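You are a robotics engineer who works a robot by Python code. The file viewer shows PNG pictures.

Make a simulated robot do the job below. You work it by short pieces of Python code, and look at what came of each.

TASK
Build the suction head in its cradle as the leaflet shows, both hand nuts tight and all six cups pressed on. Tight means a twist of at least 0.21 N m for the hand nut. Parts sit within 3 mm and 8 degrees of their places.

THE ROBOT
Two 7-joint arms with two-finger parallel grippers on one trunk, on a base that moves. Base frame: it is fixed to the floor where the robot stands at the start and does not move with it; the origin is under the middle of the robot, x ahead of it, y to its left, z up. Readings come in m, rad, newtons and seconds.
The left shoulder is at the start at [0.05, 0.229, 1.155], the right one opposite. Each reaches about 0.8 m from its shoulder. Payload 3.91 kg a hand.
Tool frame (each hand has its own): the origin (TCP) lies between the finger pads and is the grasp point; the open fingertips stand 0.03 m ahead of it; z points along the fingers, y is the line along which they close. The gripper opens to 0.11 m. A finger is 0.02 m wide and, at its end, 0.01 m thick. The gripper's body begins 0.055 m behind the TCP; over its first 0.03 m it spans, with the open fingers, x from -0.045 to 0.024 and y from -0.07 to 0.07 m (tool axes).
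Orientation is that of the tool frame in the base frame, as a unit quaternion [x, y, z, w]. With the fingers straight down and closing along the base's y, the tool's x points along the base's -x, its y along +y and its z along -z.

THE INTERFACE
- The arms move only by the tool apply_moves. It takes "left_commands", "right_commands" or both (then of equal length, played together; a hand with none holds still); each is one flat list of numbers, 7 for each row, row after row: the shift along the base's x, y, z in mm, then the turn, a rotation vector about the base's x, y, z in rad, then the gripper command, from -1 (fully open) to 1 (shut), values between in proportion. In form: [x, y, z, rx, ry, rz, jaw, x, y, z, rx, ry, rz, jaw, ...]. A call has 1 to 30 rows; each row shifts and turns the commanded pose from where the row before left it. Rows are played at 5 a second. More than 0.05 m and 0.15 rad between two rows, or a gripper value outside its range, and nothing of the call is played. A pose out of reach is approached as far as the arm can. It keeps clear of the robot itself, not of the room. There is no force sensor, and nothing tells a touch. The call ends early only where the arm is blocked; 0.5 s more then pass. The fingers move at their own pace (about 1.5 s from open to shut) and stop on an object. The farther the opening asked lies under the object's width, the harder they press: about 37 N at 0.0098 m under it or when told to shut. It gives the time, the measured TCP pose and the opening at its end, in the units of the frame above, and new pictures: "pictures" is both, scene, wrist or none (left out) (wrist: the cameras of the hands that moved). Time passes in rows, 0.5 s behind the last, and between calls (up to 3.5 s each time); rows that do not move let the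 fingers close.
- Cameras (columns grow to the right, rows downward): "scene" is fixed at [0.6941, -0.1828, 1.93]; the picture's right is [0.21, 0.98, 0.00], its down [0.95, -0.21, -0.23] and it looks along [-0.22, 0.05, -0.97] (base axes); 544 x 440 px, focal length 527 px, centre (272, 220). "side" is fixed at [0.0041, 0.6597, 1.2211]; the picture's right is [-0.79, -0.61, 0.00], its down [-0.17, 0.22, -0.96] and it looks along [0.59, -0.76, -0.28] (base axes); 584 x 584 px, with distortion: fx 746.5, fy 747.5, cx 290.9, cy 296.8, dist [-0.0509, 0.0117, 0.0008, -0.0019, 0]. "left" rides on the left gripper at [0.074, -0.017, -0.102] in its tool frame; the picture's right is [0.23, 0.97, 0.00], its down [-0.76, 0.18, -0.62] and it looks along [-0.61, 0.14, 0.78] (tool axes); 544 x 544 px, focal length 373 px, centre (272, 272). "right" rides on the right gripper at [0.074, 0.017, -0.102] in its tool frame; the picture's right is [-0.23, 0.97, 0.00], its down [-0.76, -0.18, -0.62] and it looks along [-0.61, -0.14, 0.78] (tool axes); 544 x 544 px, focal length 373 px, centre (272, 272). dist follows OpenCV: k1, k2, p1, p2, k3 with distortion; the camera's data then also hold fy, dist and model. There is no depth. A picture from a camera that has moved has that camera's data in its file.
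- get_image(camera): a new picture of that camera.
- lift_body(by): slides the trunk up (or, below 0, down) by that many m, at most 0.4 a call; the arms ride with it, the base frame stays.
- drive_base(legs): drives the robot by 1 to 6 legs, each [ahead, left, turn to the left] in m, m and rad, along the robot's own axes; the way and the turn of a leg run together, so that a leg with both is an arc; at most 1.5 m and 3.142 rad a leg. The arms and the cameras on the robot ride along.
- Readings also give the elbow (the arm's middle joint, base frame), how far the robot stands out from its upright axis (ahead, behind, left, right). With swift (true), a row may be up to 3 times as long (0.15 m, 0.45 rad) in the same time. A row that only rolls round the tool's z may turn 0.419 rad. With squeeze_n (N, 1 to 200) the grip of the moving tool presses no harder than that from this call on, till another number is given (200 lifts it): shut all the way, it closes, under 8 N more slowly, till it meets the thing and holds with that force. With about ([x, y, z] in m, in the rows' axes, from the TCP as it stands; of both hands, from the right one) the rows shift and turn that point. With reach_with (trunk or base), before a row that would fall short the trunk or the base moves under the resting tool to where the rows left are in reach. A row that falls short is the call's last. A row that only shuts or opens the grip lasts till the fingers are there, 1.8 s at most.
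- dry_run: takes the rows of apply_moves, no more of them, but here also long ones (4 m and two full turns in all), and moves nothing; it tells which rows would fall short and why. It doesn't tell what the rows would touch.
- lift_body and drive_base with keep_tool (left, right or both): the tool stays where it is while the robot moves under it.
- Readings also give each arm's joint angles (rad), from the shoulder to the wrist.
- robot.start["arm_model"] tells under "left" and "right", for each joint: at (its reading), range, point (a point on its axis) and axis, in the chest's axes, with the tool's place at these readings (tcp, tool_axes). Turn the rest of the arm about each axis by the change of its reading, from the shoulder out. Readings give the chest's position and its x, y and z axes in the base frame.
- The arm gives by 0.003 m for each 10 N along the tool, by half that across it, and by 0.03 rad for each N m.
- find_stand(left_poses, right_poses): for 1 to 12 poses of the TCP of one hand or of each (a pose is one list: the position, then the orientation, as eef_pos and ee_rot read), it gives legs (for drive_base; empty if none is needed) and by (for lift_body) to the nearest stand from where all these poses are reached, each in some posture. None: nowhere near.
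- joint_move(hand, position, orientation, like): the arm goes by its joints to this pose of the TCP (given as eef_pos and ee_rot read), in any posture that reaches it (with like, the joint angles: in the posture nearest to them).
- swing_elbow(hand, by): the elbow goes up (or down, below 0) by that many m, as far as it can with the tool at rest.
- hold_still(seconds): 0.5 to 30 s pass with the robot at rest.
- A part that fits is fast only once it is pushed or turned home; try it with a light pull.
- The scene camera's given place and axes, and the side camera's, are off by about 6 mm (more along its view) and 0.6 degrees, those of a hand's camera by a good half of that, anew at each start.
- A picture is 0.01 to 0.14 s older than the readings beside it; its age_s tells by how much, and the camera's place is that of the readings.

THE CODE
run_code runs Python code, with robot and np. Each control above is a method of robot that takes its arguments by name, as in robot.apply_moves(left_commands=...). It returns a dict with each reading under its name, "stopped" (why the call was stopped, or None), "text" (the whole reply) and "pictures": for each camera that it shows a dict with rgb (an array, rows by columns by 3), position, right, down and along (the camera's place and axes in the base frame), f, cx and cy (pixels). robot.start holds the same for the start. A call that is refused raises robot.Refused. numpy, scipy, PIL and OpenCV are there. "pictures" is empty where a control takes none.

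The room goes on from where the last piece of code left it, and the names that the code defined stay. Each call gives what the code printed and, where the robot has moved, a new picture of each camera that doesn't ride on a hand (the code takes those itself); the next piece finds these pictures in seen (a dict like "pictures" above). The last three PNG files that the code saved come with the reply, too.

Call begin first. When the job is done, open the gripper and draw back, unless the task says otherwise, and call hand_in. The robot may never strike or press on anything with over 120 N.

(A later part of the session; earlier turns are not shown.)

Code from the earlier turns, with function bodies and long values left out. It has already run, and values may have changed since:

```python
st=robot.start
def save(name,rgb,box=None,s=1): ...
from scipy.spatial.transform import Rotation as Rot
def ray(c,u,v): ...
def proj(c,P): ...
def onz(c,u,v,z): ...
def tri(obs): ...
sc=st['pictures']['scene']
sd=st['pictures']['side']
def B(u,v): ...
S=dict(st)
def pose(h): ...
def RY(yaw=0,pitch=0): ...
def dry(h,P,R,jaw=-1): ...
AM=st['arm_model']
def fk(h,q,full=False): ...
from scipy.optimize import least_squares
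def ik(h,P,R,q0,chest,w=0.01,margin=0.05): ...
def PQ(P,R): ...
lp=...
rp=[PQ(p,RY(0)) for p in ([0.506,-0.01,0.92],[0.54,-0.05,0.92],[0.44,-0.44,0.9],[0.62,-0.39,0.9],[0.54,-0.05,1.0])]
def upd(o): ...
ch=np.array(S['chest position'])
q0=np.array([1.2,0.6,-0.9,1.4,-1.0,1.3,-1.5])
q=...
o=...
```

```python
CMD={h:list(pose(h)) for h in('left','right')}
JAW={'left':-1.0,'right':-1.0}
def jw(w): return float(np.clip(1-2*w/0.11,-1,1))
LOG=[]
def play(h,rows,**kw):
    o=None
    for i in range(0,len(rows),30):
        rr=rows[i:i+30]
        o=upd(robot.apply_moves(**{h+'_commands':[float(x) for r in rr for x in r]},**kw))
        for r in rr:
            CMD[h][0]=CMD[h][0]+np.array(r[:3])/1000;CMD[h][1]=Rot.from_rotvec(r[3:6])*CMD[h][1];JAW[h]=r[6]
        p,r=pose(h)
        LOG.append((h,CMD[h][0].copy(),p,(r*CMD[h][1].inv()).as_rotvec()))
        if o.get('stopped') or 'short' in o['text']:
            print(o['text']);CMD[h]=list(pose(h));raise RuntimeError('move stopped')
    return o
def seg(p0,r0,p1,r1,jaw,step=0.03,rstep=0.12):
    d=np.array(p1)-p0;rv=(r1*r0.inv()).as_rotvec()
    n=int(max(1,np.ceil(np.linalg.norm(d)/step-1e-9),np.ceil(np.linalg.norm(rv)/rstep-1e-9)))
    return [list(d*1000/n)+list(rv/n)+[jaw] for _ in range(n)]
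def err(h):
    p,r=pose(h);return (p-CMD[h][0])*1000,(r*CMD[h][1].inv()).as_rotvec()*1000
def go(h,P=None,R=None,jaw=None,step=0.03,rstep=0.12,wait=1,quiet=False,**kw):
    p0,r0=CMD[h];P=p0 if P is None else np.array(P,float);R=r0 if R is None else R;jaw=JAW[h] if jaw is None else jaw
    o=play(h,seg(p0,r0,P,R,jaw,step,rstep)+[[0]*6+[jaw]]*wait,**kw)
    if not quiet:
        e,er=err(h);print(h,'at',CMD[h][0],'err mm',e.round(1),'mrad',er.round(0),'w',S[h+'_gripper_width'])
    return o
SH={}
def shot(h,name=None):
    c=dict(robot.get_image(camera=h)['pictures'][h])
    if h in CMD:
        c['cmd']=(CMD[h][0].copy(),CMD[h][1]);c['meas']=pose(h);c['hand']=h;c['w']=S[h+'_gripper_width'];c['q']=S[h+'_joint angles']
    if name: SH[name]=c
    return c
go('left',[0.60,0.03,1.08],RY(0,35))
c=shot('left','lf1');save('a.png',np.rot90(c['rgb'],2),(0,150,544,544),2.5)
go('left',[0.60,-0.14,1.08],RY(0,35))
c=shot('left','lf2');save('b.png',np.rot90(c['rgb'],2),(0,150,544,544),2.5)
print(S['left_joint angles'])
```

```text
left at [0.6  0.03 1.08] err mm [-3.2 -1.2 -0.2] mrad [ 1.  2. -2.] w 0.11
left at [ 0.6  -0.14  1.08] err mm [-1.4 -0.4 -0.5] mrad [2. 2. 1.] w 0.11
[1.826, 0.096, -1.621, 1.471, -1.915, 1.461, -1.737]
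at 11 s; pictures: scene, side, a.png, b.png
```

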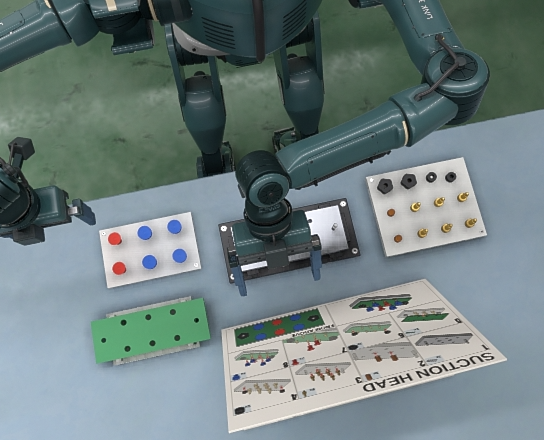

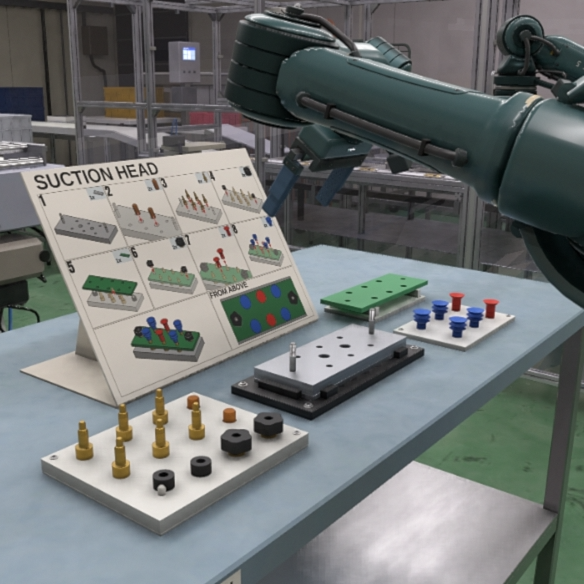

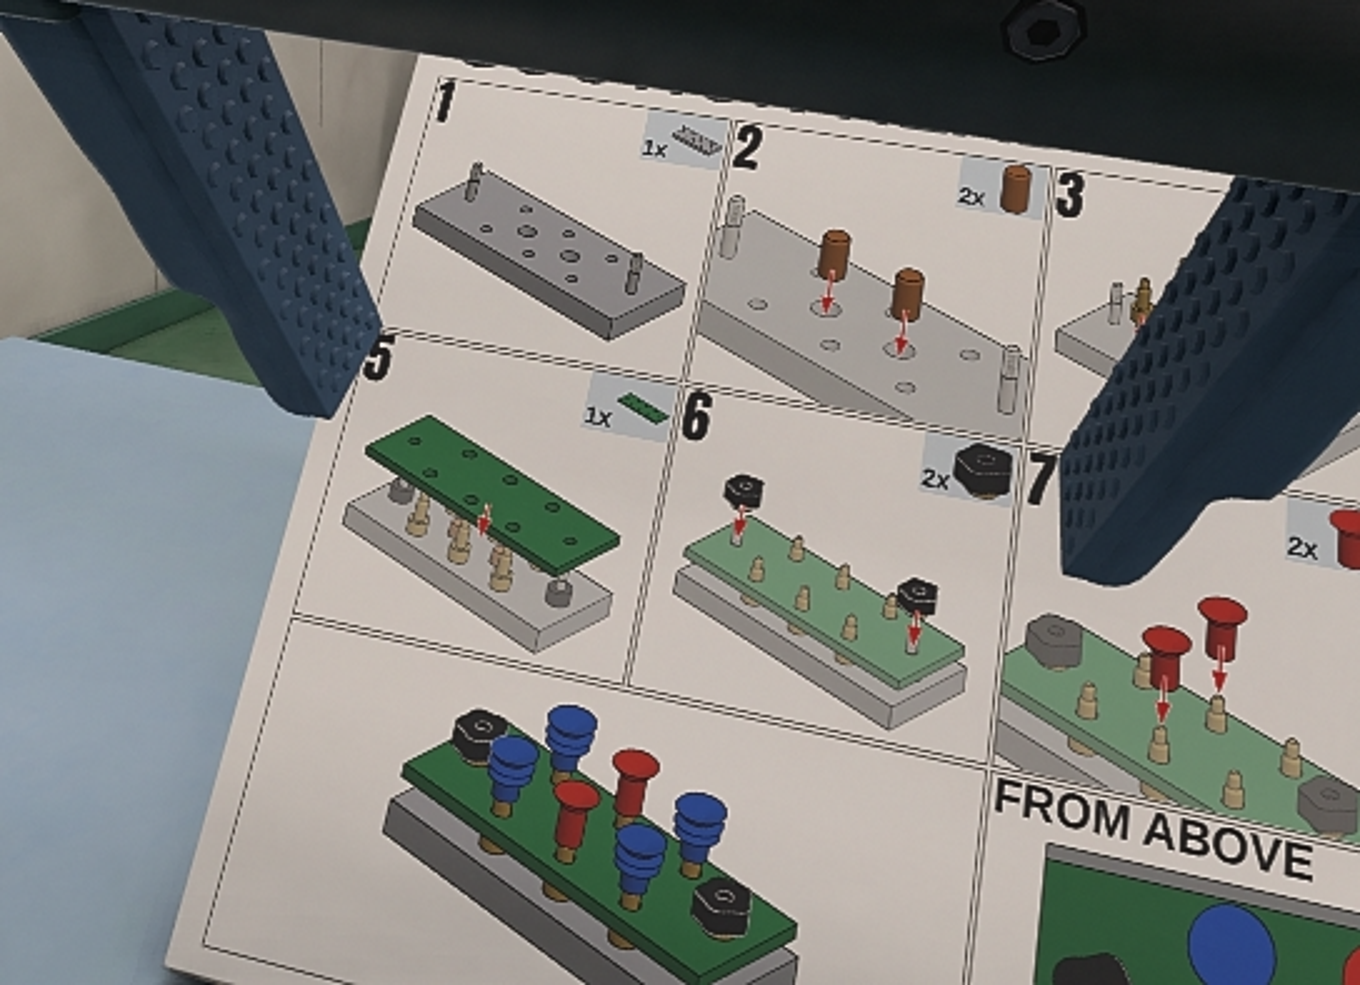

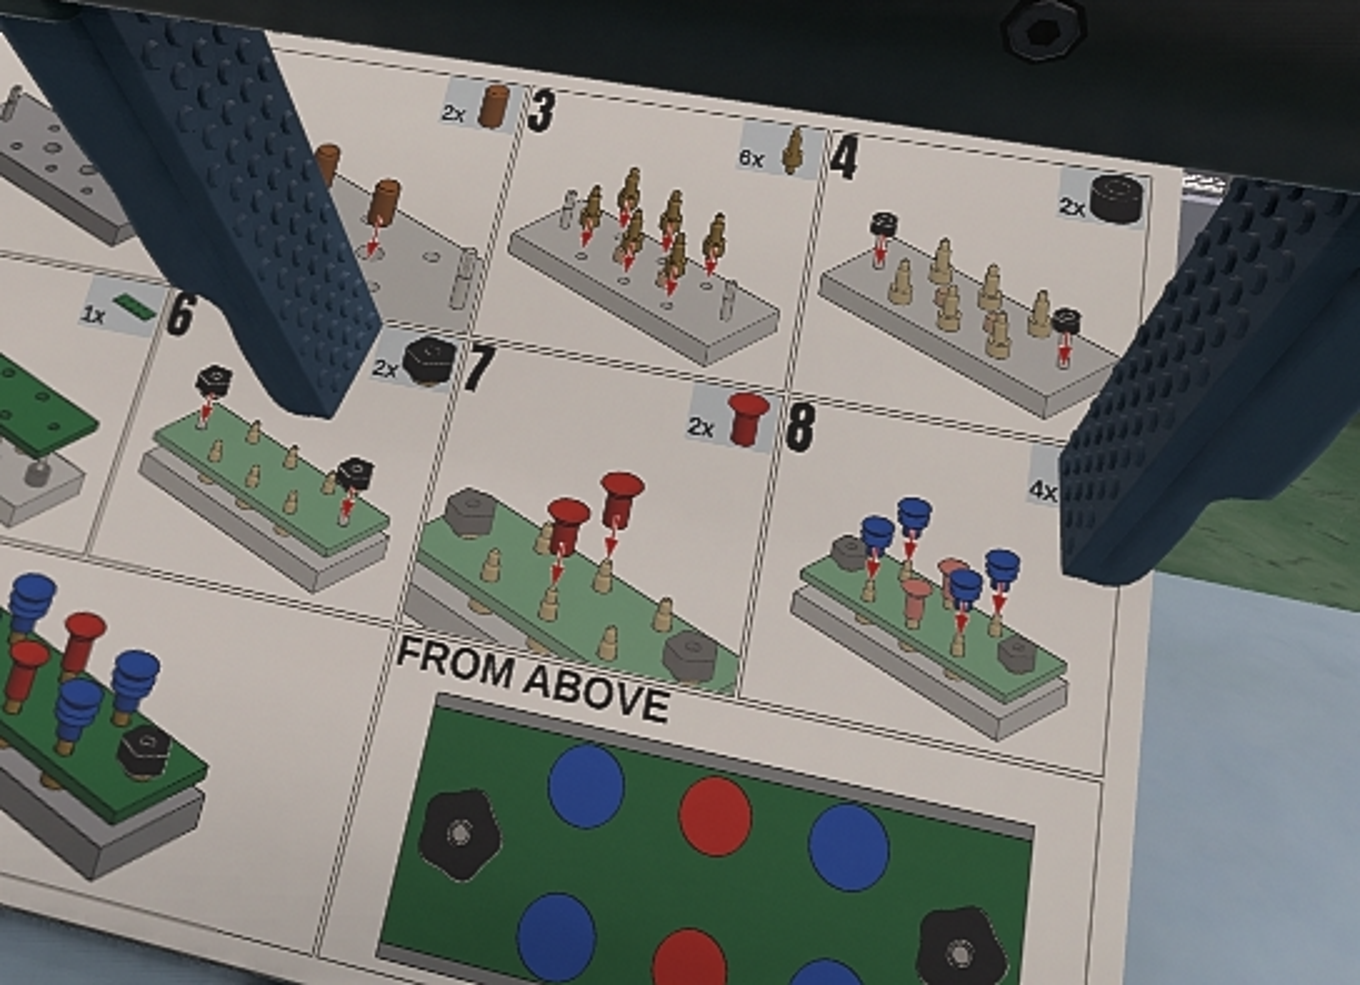

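```python
go('left',[0.50,-0.10,1.03],RY(0,0),wait=3)
go('left',wait=3)
go('left',wait=3)
views=[([0.50,-0.10,0.99],0,0),([0.53,-0.10,0.98],0,-15),([0.52,-0.09,1.0],0,15),([0.51,-0.10,0.99],30,0),([0.51,-0.10,0.99],60,0),([0.51,-0.10,0.99],90,0),([0.50,-0.08,1.0],120,0),([0.51,-0.07,1.0],90,-15),([0.50,-0.10,1.04],45,-10),([0.50,-0.10,0.99],-25,0),([0.50,-0.10,0.99],-45,0),([0.50,-0.05,0.97],0,0),([0.50,-0.15,0.97],0,0)]
ims=[]
for i,(P,y,p) in enumerate(views):
    go('left',P,RY(y,p),wait=4)
    c=shot('left','L%d'%i);ims.append(c['rgb'][:380])
def mont(ims,n,name,s=1):
    ims=list(ims);h=max(i.shape[0] for i in ims);w=max(i.shape[1] for i in ims)
    M=np.zeros((h*int(np.ceil(len(ims)/n)),w*n,3),np.uint8)
    for k,i in enumerate(ims): M[k//n*h:k//n*h+i.shape[0],k%n*w:k%n*w+i.shape[1]]=i
    save(name,M,None,s)
mont(ims[:6],3,'a.png');mont(ims[6:],3,'b.png')
save('c.png',SH['L0']['rgb'],(0,0,544,380),2.5)
```

```text
left at [ 0.5  -0.1   1.03] err mm [-2.4 -0.7 -0.9] mrad [-2. -2.  2.] w 0.11
left at [ 0.5  -0.1   1.03] err mm [-2.2 -0.8 -0.8] mrad [-2. -4.  2.] w 0.11
left at [ 0.5  -0.1   1.03] err mm [-2.2 -0.8 -0.8] mrad [-2. -4.  2.] w 0.11
left at [ 0.5  -0.1   0.99] err mm [-1.1  1.4 -0.8] mrad [-2. -4.  2.] w 0.11
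left at [ 0.53 -0.1   0.98] err mm [-2.3  0.2 -0.1] mrad [-6.  1.  1.] w 0.11
left at [ 0.52 -0.09  1.  ] err mm [-0.5  0.3  1.8] mrad [-2.  5. -0.] w 0.11
left at [ 0.51 -0.1   0.99] err mm [-1.6 -0.1 -0.1] mrad [-2. -1.  2.] w 0.11
left at [ 0.51 -0.1   0.99] err mm [-1.4 -0.6 -0.3] mrad [-0. -0. -2.] w 0.11
left at [ 0.51 -0.1   0.99] err mm [-1.2 -0.5  1.6] mrad [-1. -1.  3.] w 0.11
left at [ 0.5  -0.08  1.  ] err mm [-2.3 -0.1  0.1] mrad [-1. -2. -0.] w 0.11
left at [ 0.51 -0.07  1.  ] err mm [-2.4  0.7 -0.2] mrad [-1. -4.  1.] w 0.11
left at [ 0.5  -0.1   1.04] err mm [-0.4 -2.3  1.1] mrad [-3. -0.  2.] w 0.11
left at [ 0.5  -0.1   0.99] err mm [-1.4 -0.3  0.9] mrad [-2.  2.  1.] w 0.11
left at [ 0.5  -0.1   0.99] err mm [-1.4 -0.6  1. ] mrad [-3.  3. -3.] w 0.11
left at [ 0.5  -0.05  0.97] err mm [-1.7 -0.8 -0.7] mrad [-2. -2. -2.] w 0.11
left at [ 0.5  -0.15  0.97] err mm [ 0.4 -0.  -2. ] mrad [-2. -2. -2.] w 0.11
at 40 s; pictures: scene, side, a.png, b.png, c.png
```

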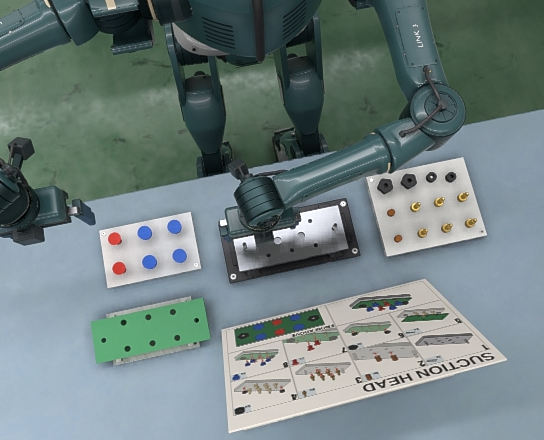

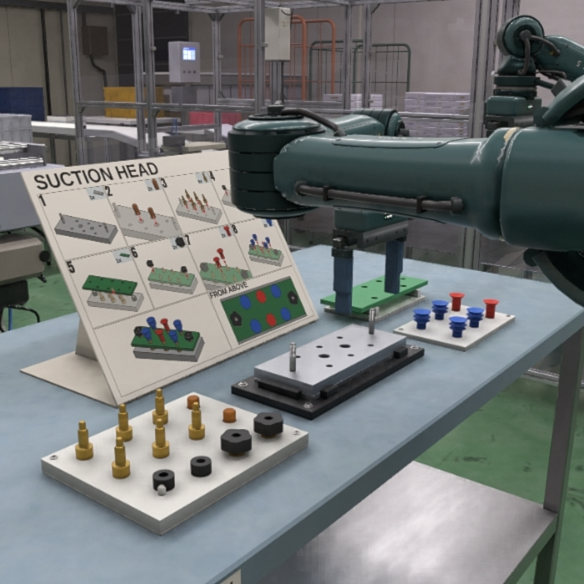

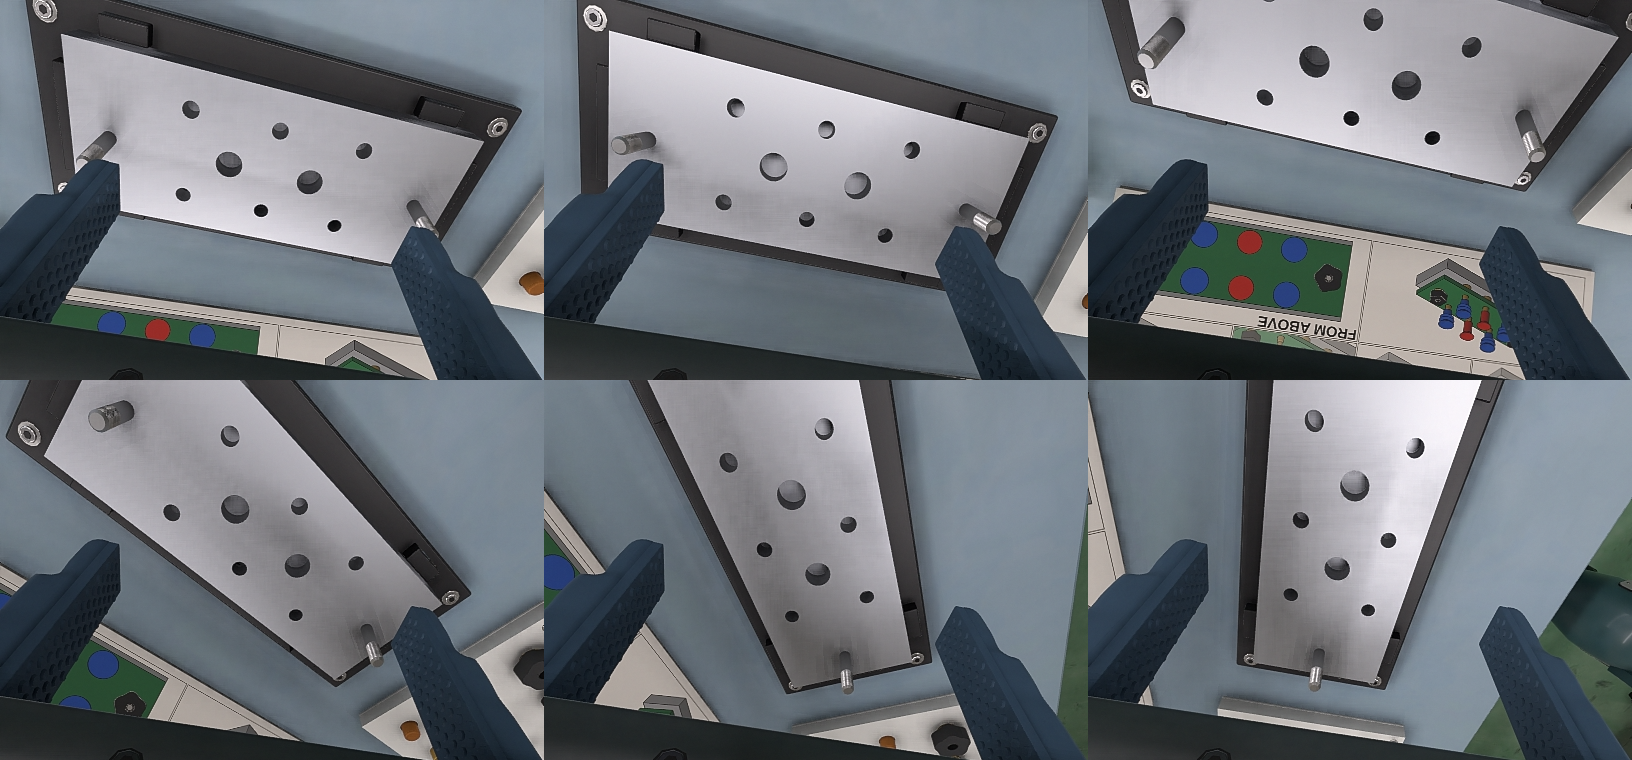

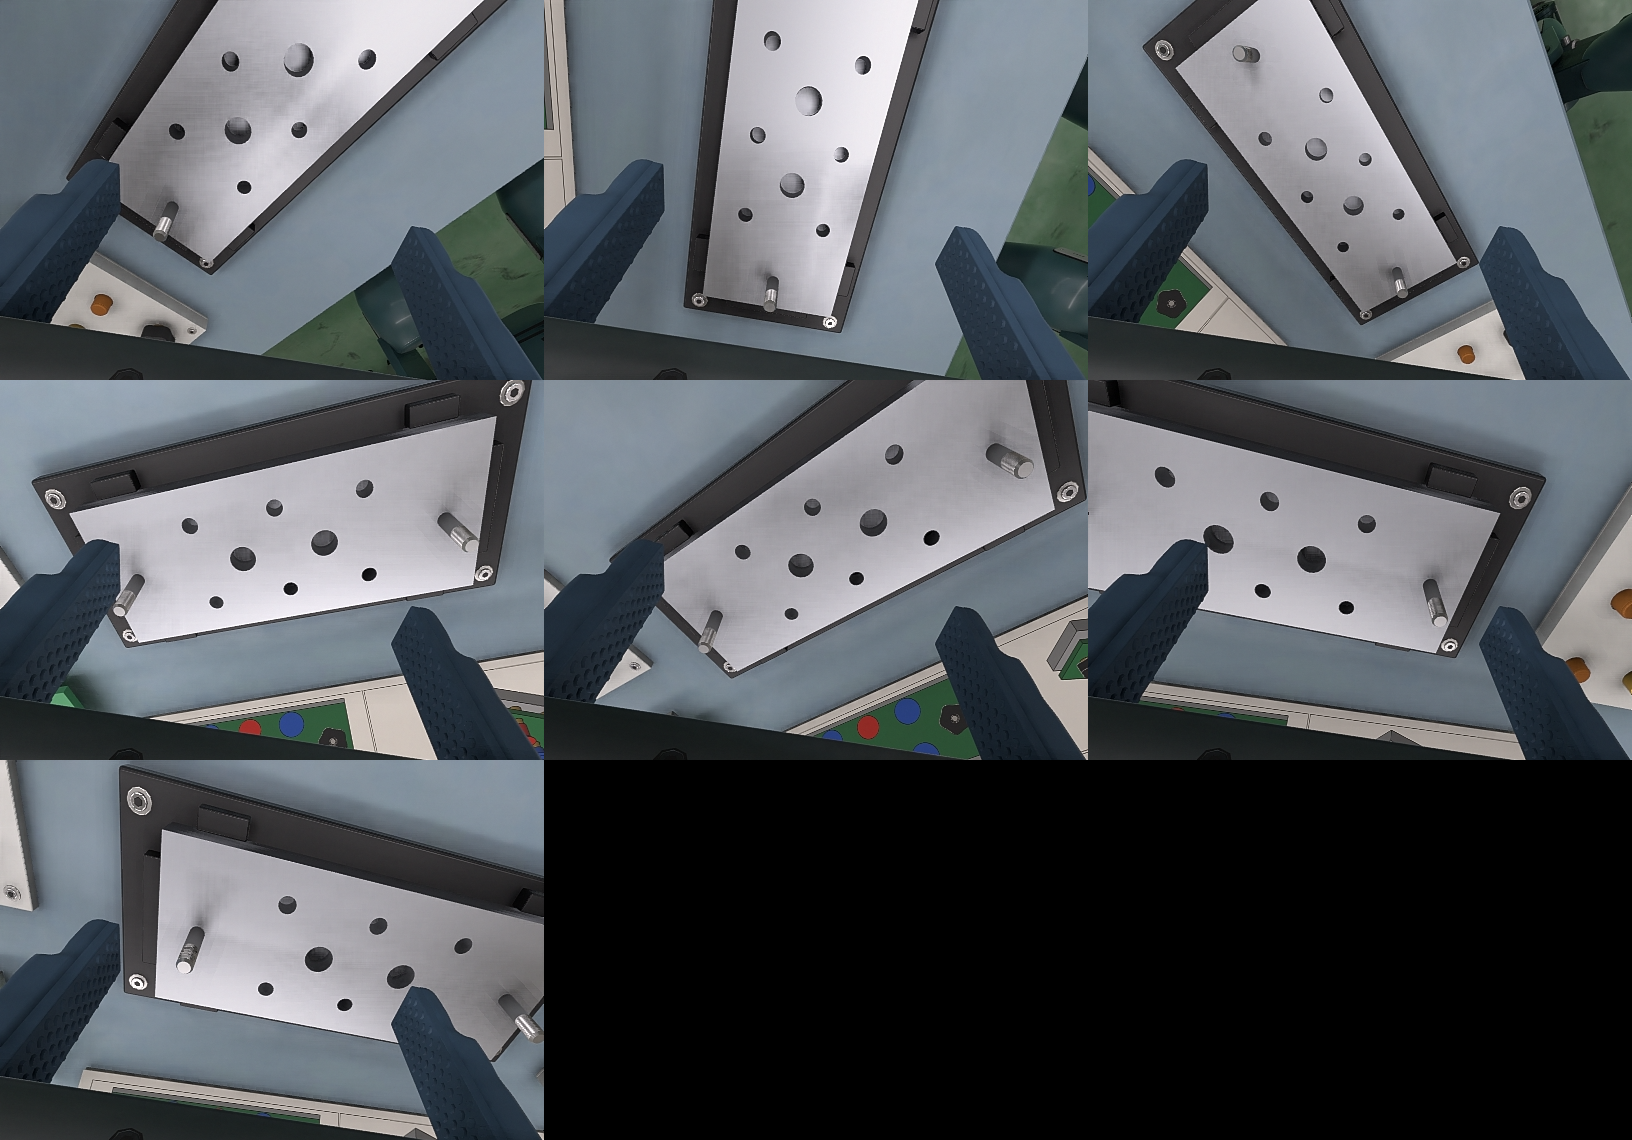

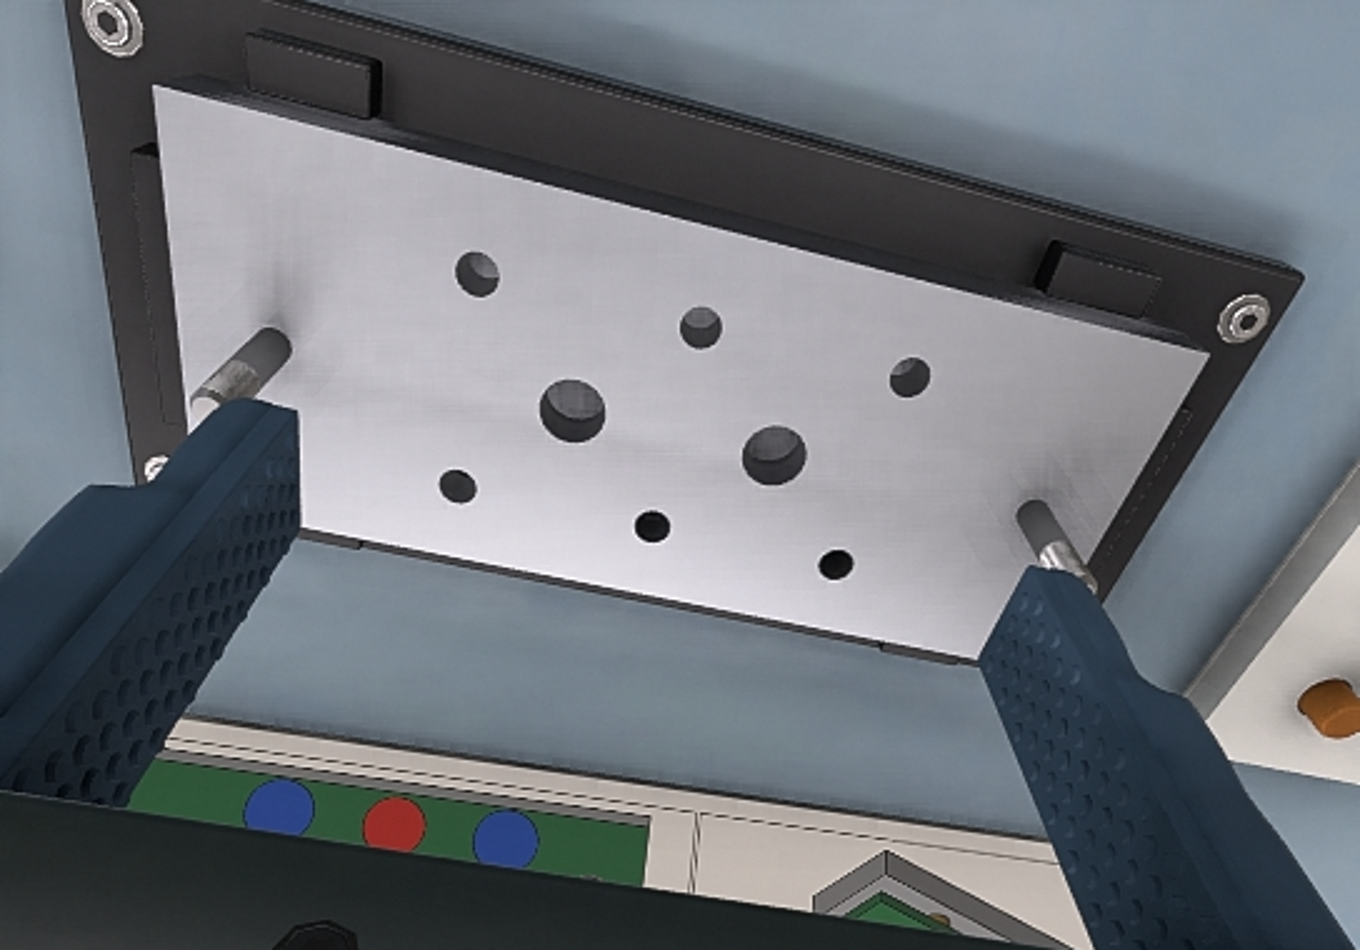

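```python
from scipy.ndimage import map_coordinates,gaussian_filter
def camT(c):  # R (cols right,down,along), p
    M=np.stack([c['right'],c['down'],c['along']],1);return Rot.from_matrix(M),np.array(c['position'])
def mkcam(c,R,p,f=None):
    M=R.as_matrix();d=dict(c);d.update(right=M[:,0],down=M[:,1],along=M[:,2],position=np.array(p))
    if f: d['f']=f
    return d
# nominal mount from readings
def mount_nom(names):
    rs=[];ps=[]
    for n in names:
        c=SH[n];R,p=camT(c);tp,tr=c['meas'];rs.append((tr.inv()*R));ps.append(tr.inv().apply(p-tp))
    return Rot.concatenate(rs),np.array(ps)
LN=['L%d'%i for i in range(13)]
rs,ps=mount_nom(LN);print(ps*1000);print((rs*rs.mean().inv()).as_rotvec()*1000)
pts0={'a0':(191,109),'a1':(280,131),'a2':(364,151),'b0':(183,194),'b1':(261,210),'b2':(334,226),'f0':(229,164),'f1':(310,182)}
pts5={'a0':(1415-1088,448-380),'a1':(1388-1088,540-380),'a2':(1368-1088,610-380),'b0':(1314-1088,420-380),'b1':(1301-1088,520-380),'b2':(1291-1088,595-380),'f0':(1354-1088,485-380),'f1':(1337-1088,568-380)}
H={}
for k in pts0:
    H[k],e=tri([(SH['L0'],*pts0[k]),(SH['L5'],*pts5[k])]);print(k,H[k],np.round(e,4))
```

```text
[[  74.3293  -17.9542 -101.7622]
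 [  75.4651  -17.361  -101.0611]
 [  75.9068  -17.0812 -101.1473]
 [  74.7471  -16.738  -101.129 ]
 [  74.4181  -16.7817 -102.4   ]
 [  73.8895  -16.4342 -100.9723]
 [  75.2033  -16.2543 -102.0537]
 [  73.9036  -16.0687 -101.6424]
 [  73.3595  -16.1554 -100.1246]
 [  75.0175  -16.6664 -102.4465]
 [  73.3745  -18.0715 -100.4976]
 [  74.5647  -16.4521 -101.4168]
 [  75.5621  -17.5545 -101.6166]]
[[-2.2269  0.6292 -0.5838]
 [-0.0245  0.0669 -0.5595]
 [-2.2129 -1.8432 -0.3069]
 [-0.8537 -1.7494 -1.77  ]
 [ 2.1818 -0.8163  1.136 ]
 [ 0.6297 -1.9367  1.7477]
 [ 0.6158  1.0275  1.4686]
 [ 0.493  -0.1413 -1.5053]
 [-2.6126  1.2669  0.9854]
 [ 0.7163  0.8765  0.0902]
 [-0.5771  1.5354  0.7744]
 [ 1.2217  0.3473 -1.4601]
 [ 2.6492  0.7371 -0.0167]]
a0 [ 0.4899 -0.1452  0.8806] [0.0008 0.0008]
a1 [ 0.4902 -0.096   0.881 ] [0.0008 0.0008]
a2 [ 0.49   -0.0466  0.8808] [0.0007 0.0007]
b0 [ 0.5417 -0.1453  0.8797] [0.0007 0.0007]
b1 [ 0.5413 -0.0957  0.8803] [0.0008 0.0008]
b2 [ 0.5411 -0.0469  0.8819] [0.0009 0.0009]
f0 [ 0.5161 -0.1206  0.8794] [0.0008 0.0008]
f1 [ 0.5159 -0.0709  0.8797] [0.0006 0.0006]
at 40 s; pictures: none, as the robot has not moved
```

```python
def gray(c):
    if 'g' not in c: c['g']=gaussian_filter(np.asarray(c['rgb'],float).mean(2),0.6)
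    return c['g']
def samp(img,uv):
    return map_coordinates(img,[uv[...,1],uv[...,0]],order=1,mode='nearest')
def fitcirc(xy,r=None):
    c=xy.mean(0);r0=np.linalg.norm(xy-c,axis=1).mean()
    if r is None:
        s=least_squares(lambda p:(np.linalg.norm(xy-p[:2],axis=1)-p[2])*1000,[*c,r0],loss='cauchy',f_scale=0.1,x_scale=1e-3);return s.x[:2],s.x[2],s.fun
    s=least_squares(lambda p:(np.linalg.norm(xy-p[:2],axis=1)-r)*1000,c,loss='cauchy',f_scale=0.1,x_scale=1e-3);return s.x,r,s.fun
def circ(c,P,r,sign=1,wins=(0.0028,0.0015,0.0008),img=None,ang=None,fixr=False):
    # sign=+1: brighter outside
    P=np.array(P,float).copy();img=gray(c) if img is None else img
    a=np.linspace(0,2*np.pi,48,endpoint=False) if ang is None else ang
    for w in wins:
        rr=np.linspace(r-w,r+w,61)
        X=P+np.stack([np.outer(np.cos(a),rr),np.outer(np.sin(a),rr),np.zeros((len(a),61))],-1)
        uv=proj(c,X.reshape(-1,3)).reshape(len(a),61,2)
        if uv.min()<1 or uv.max()>542: return None
        v=samp(img,uv);g=gaussian_filter(np.gradient(v,axis=1),(0,0.00015/(2*w/60)),mode='nearest')
        g=g*sign if sign else np.abs(g)
        k=g.argmax(1);xy=X[np.arange(len(a)),k,:2];gs=g.max(1)
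        ok=gs>0.2*np.median(gs)
        cc,r2,res=fitcirc(xy[ok],r if fixr else None);P[:2]=cc
        if abs(r2-r)>0.002: return None
        r=r2
    return P,r,float(np.median(np.abs(res))),float((np.abs(res)<0.2).sum()/len(a))
HR={k:(0.0072 if k[0]=='f' else 0.0045) for k in H}
for k in H: H[k][2]=0.8803
def detect(c,H=H):
    out={}
    for k in H:
        r=circ(c,H[k],HR[k])
        if r and r[3]>0.8 and abs(r[1]-HR[k])<0.0006: out[k]=(proj(c,r[0]),r[1],r[3])
    return out
OBS={n:detect(SH[n]) for n in LN}
for n in LN: print(n,{k:(round(v[1]*1000,2),round(v[2],2)) for k,v in OBS[n].items()})
```

```text
L0 {'a0': (np.float64(4.62), 1.0), 'a1': (np.float64(4.6), 0.98), 'a2': (np.float64(4.61), 1.0), 'b0': (np.float64(4.54), 0.92), 'b1': (np.float64(4.51), 0.98), 'b2': (np.float64(4.48), 1.0), 'f0': (np.float64(7.75), 1.0), 'f1': (np.float64(7.72), 0.92)}
L1 {'a0': (np.float64(4.62), 0.98), 'a1': (np.float64(4.64), 0.98), 'a2': (np.float64(4.61), 0.98), 'b0': (np.float64(4.58), 1.0), 'b1': (np.float64(4.6), 1.0), 'b2': (np.float64(4.58), 0.98), 'f0': (np.float64(7.79), 0.96)}
L2 {'a1': (np.float64(4.62), 1.0), 'a2': (np.float64(4.63), 1.0), 'b0': (np.float64(4.55), 1.0), 'b1': (np.float64(4.53), 0.98), 'b2': (np.float64(4.53), 0.96), 'f0': (np.float64(7.74), 0.98), 'f1': (np.float64(7.76), 1.0)}
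L3 {'a0': (np.float64(4.62), 1.0), 'a1': (np.float64(4.62), 1.0), 'a2': (np.float64(4.54), 0.96), 'b0': (np.float64(4.56), 0.98), 'b1': (np.float64(4.54), 0.94), 'b2': (np.float64(4.54), 0.92), 'f0': (np.float64(7.79), 0.98), 'f1': (np.float64(7.75), 0.92)}
L4 {'a0': (np.float64(4.64), 0.98), 'a1': (np.float64(4.63), 1.0), 'a2': (np.float64(4.55), 0.96), 'b0': (np.float64(4.63), 1.0), 'b1': (np.float64(4.58), 0.96), 'b2': (np.float64(4.55), 0.94), 'f1': (np.float64(7.77), 0.96)}
L5 {'a0': (np.float64(4.63), 0.83), 'a1': (np.float64(4.58), 1.0), 'a2': (np.float64(4.54), 0.92), 'b0': (np.float64(4.65), 1.0), 'b1': (np.float64(4.59), 1.0), 'b2': (np.float64(4.59), 0.98), 'f0': (np.float64(7.79), 0.94), 'f1': (np.float64(7.79), 0.96)}
L6 {'a0': (np.float64(4.62), 1.0), 'a1': (np.float64(4.6), 1.0), 'a2': (np.float64(4.57), 1.0), 'b1': (np.float64(4.61), 1.0), 'b2': (np.float64(4.61), 1.0), 'f1': (np.float64(7.78), 0.9)}
L7 {'a0': (np.float64(4.59), 1.0), 'a2': (np.float64(4.55), 1.0), 'b0': (np.float64(4.62), 1.0), 'b1': (np.float64(4.63), 0.96), 'b2': (np.float64(4.58), 0.98), 'f1': (np.float64(7.77), 0.98)}
L8 {'a0': (np.float64(4.6), 0.98), 'a1': (np.float64(4.56), 0.92), 'a2': (np.float64(4.46), 0.94), 'b0': (np.float64(4.58), 0.96), 'b1': (np.float64(4.53), 1.0), 'b2': (np.float64(4.48), 0.94), 'f0': (np.float64(7.73), 0.9)}
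L9 {'a0': (np.float64(4.64), 1.0), 'a1': (np.float64(4.66), 1.0), 'a2': (np.float64(4.64), 1.0), 'b0': (np.float64(4.52), 0.92), 'b1': (np.float64(4.53), 0.98), 'b2': (np.float64(4.55), 0.98), 'f0': (np.float64(7.79), 1.0)}
L10 {'a0': (np.float64(4.55), 0.98), 'a1': (np.float64(4.61), 1.0), 'a2': (np.float64(4.62), 1.0), 'b0': (np.float64(4.53), 0.94), 'b1': (np.float64(4.52), 0.96), 'b2': (np.float64(4.51), 0.9), 'f0': (np.float64(7.73), 0.94), 'f1': (np.float64(7.74), 1.0)}
L11 {'a0': (np.float64(4.6), 1.0), 'a1': (np.float64(4.62), 1.0), 'a2': (np.float64(4.63), 0.98), 'b1': (np.float64(4.56), 0.92), 'b2': (np.float64(4.5), 0.98), 'f0': (np.float64(7.75), 0.92), 'f1': (np.float64(7.78), 0.98)}
L12 {'a0': (np.float64(4.64), 1.0), 'a1': (np.float64(4.61), 0.98), 'a2': (np.float64(4.62), 0.98), 'b0': (np.float64(4.57), 1.0), 'b1': (np.float64(4.53), 1.0), 'f0': (np.float64(7.76), 0.98), 'f1': (np.float64(7.77), 0.92)}
at 40 s; pictures: none, as the robot has not moved
```

```python
HR={k:(0.00777 if k[0]=='f' else 0.0046) for k in H}
OBS={n:detect(SH[n]) for n in LN}
MN={}
Rn=rs.mean();MN['left']=(Rn,np.array([0.0743,-0.0168,-0.1015]))
def tcp_from_cam(c):
    R,p=camT(c);Rm,pm=MN[c['hand']];tr=R*Rm.inv();return p-tr.apply(pm),tr
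def bundle(names,hand,fixH=None,use_cmd=False,verbose=True):
    keys=list(H);Rm0,pm0=MN[hand];n=len(names)
    def unpack(x):
        x=x*1e-3
        HH={k:np.array([H[k][0]+x[2*i],H[k][1]+x[2*i+1],H[k][2]+x[16]]) for i,k in enumerate(keys)}
        Rm=Rm0*Rot.from_rotvec(x[17:20]);pm=pm0+x[20:23]
        T=[(SH[nm]['meas'][0]+x[29+6*j:32+6*j],Rot.from_rotvec(x[32+6*j:35+6*j])*SH[nm]['meas'][1]) for j,nm in enumerate(names)]
        return HH,Rm,pm,T,x[23:29]
    def f(x):
        HH,Rm,pm,T,b=unpack(x);r=[x[17:20]/6,x[20:23]/4,x[23:29]/5]
        if fixH: r.append(x[:17]/fixH)
        for j,nm in enumerate(names):
            c=SH[nm];tp,tr=T[j];cc=mkcam(c,tr*Rm,tp+tr.apply(pm));ks=list(OBS[nm])
            if ks: r.append(((np.atleast_2d(proj(cc,[HH[k] for k in ks]))-np.array([OBS[nm][k][0] for k in ks]))/0.08).ravel())
            r+= [x[29+6*j:32+6*j]/0.6,x[32+6*j:35+6*j]/1.8]
            p2,r2=tcp_from_cam(c);r+=[(tp-p2)*1000/0.6,(tr*r2.inv()).as_rotvec()*1000/1.8]
            if use_cmd:
                p3,r3=c['cmd'];r+=[(tp-p3-b[:3])*1000/0.5,((tr*r3.inv()).as_rotvec()-b[3:])*1000/2]
        return np.concatenate(r)
    s=least_squares(f,np.zeros(29+6*n),loss='soft_l1',f_scale=2)
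    cov=np.linalg.inv(s.jac.T@s.jac);sd_=np.sqrt(np.diag(cov))
    HH,Rm,pm,T,b=unpack(s.x)
    if verbose:
        print('cost',s.cost,len(s.fun),'mount drot',s.x[17:20],'dp',s.x[20:23],'sd',sd_[17:23],'H sd',sd_[[0,1,16]])
        for k in HH: print(k,HH[k]*1000)
        for j,nm in enumerate(names):
            c=SH[nm];tp,tr=T[j];p2,r2=tcp_from_cam(c);cc=mkcam(c,tr*Rm,tp+tr.apply(pm));ks=list(OBS[nm])
            e=np.sqrt(np.mean((np.atleast_2d(proj(cc,[HH[k] for k in ks]))-np.array([OBS[nm][k][0] for k in ks]))**2)) if ks else 0
            print(nm,'px %.3f'%e,'vs meas',((tp-c['meas'][0])*1000).round(1),'vs cam',((tp-p2)*1000).round(1),'vs cmd',((tp-c['cmd'][0])*1000).round(1),'rot meas',((tr*c['meas'][1].inv()).as_rotvec()*1000).round(1),'cam',((tr*r2.inv()).as_rotvec()*1000).round(1),'cmd',((tr*c['cmd'][1].inv()).as_rotvec()*1000).round(1))
    return HH,Rm,pm,T,b
HH,Rm,pm,T,b=bundle(LN,'left')
```

```text
cost 56.57275796377813 364 mount drot [-2.7974 -0.9474 -0.2641] dp [-0.9197  1.9834  3.9208] sd [0.7505 2.1437 2.6483 0.4137 0.3446 1.2494] H sd [0.2487 0.3128 1.219 ]
a0 [ 489.4358 -143.765   882.0083]
a1 [489.4411 -95.6493 882.0083]
a2 [489.416  -47.5185 882.0083]
b0 [ 539.5403 -143.7602  882.0083]
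b1 [539.5407 -95.6596 882.0083]
b2 [539.5554 -47.5108 882.0083]
f0 [ 514.4828 -119.7219  882.0083]
f1 [514.4783 -71.6072 882.0083]
L0 px 0.028 vs meas [-0.4 -1.1  0.5] vs cam [-0.3 -0.2  0.2] vs cmd [-1.5  0.3 -0.3] rot meas [ 1.5  0.5 -1.2] cam [-0.7 -0.1 -1.8] cmd [-0.5 -3.5  0.8]
L1 px 0.050 vs meas [-0.2 -0.1  0.2] vs cam [1.1 0.5 0.3] vs cmd [-2.5  0.1  0.1] rot meas [-0.4 -0.4  0.8] cam [-0.6 -0.5  0.2] cmd [-6.3  0.6  1.5]
L2 px 0.027 vs meas [-0.9 -0.2 -0.8] vs cam [ 0.5 -0.2 -0.2] vs cmd [-1.4  0.1  1. ] rot meas [ 1.4 -0.9  0.6] cam [-0.7  0.9 -0.3] cmd [-0.6  4.2  0.3]
L3 px 0.037 vs meas [-0.1 -0.2  0.5] vs cam [ 0.3 -0.3  0.7] vs cmd [-1.7 -0.3  0.4] rot meas [ 1.2 -0.4  0.3] cam [-0.4  0.7 -1.5] cmd [-0.7 -0.9  2.5]
L4 px 0.032 vs meas [-0.3 -0.3  1. ] vs cam [-0.5 -0.1  0. ] vs cmd [-1.7 -0.9  0.7] rot meas [ 0.  -0.8 -0.5] cam [0.4 1.5 0.6] cmd [ 0.  -0.8 -2.2]
L5 px 0.031 vs meas [-0.3  0.8 -1.1] vs cam [-0.1  0.2 -0.7] vs cmd [-1.5  0.3  0.5] rot meas [ 0.9 -0.3 -1.1] cam [-1.   0.3  0.7] cmd [-0.5 -1.7  1.8]
L6 px 0.040 vs meas [ 0.1  0.2 -0.2] vs cam [-0.   1.3 -0.7] vs cmd [-2.2  0.1 -0.1] rot meas [ 0.4 -0.5 -0.7] cam [1.  0.5 0.8] cmd [-0.6 -2.3 -0.7]
L7 px 0.038 vs meas [-0.3 -0.5 -0.1] vs cam [ 0.5 -0.9 -0.1] vs cmd [-2.7  0.2 -0.3] rot meas [-0.6 -0.4  1.1] cam [-0.7 -0.3 -0.4] cmd [-1.2 -4.6  1.7]
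L8 px 0.033 vs meas [-0.4  0.7 -0.4] vs cam [-0.3 -0.2  1.2] vs cmd [-0.8 -1.6  0.7] rot meas [ 0.8  1.4 -0.6] cam [-0.  -1.2  0.8] cmd [-2.5  1.1  1.3]
L9 px 0.035 vs meas [ 0.  -0.1 -0.4] vs cam [ 0.7 -0.4 -1.3] vs cmd [-1.4 -0.4  0.5] rot meas [-0.4  1.   0.3] cam [-0.1 -0.1  0.4] cmd [-1.9  3.4  1. ]
L10 px 0.046 vs meas [-0.1  0.  -0.5] vs cam [0.2 1.5 0.6] vs cmd [-1.5 -0.6  0.5] rot meas [ 1.3  0.3 -0.3] cam [-0.2 -0.4  0.5] cmd [-1.6  3.7 -3.4]
L11 px 0.035 vs meas [0.2 0.5 0.5] vs cam [0.6 0.1 0.6] vs cmd [-1.5 -0.3 -0.2] rot meas [-1.   0.   0.8] cam [ 0.2 -0.3 -0.7] cmd [-3.  -2.  -1.2]
L12 px 0.030 vs meas [-0.7 -0.7  0. ] vs cam [ 0.6  0.3 -0. ] vs cmd [-0.3 -0.7 -2. ] rot meas [-1.3  0.3  0.7] cam [ 1.4 -0.5  0.7] cmd [-3.3 -1.7 -1.3]
at 40 s; pictures: none, as the robot has not moved
```

```python
MT={'left':(Rm,pm)}
go('left',[0.50,-0.05,1.02],RY(0,0),quiet=True)
views=[([0.50,0.07,1.02],0,0),([0.50,0.19,1.02],0,0),([0.53,0.19,1.0],0,-18),([0.47,0.19,0.98],0,20),([0.50,0.14,0.975],0,0),([0.50,0.25,0.975],0,0),([0.45,0.20,0.975],0,0),([0.50,0.19,1.0],45,0),([0.50,0.19,1.0],90,0),([0.50,0.16,1.0],90,20),([0.50,0.06,1.03],90,0)]
ims=[]
for i,(P,y,p) in enumerate(views):
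    go('left',P,RY(y,p),wait=3)
    c=shot('left','T%d'%i);ims.append(c['rgb'][:380])
mont(ims[:6],3,'a.png');mont(ims[6:],3,'b.png')
save('c.png',SH['T3']['rgb'],(0,0,544,380),3)
```

```text
left at [0.5  0.07 1.02] err mm [-1.2 -1.7  0.1] mrad [-4. -2. -2.] w 0.11
left at [0.5  0.19 1.02] err mm [-1.1 -1.8  1.7] mrad [-4. -2. -2.] w 0.11
left at [0.53 0.19 1.  ] err mm [-0.8 -0.9  1.3] mrad [-6. -1.  1.] w 0.11
left at [0.47 0.19 0.98] err mm [-1.8 -2.3  1.6] mrad [-6. -3. -1.] w 0.11
left at [0.5   0.14  0.975] err mm [-1.4 -0.1  0.2] mrad [ 2. -0. -2.] w 0.11
left at [0.5   0.25  0.975] err mm [-1.9  0.2 -0.1] mrad [-2. -2. -2.] w 0.11
left at [0.45  0.2   0.975] err mm [-2.1 -1.8 -0.4] mrad [-2. -2. -2.] w 0.11
left at [0.5  0.19 1.  ] err mm [-0.7 -1.5  0.2] mrad [-2. -1.  0.] w 0.11
left at [0.5  0.19 1.  ] err mm [-1.7 -0.1  0.2] mrad [-1. -1. -3.] w 0.11
left at [0.5  0.16 1.  ] err mm [-1.1 -0.1  1.6] mrad [ 2. -7. -1.] w 0.11
left at [0.5  0.06 1.03] err mm [-1.7  0.5 -0.1] mrad [-1. -1.  0.] w 0.11
at 59 s; pictures: scene, side, a.png, b.png, c.png
```

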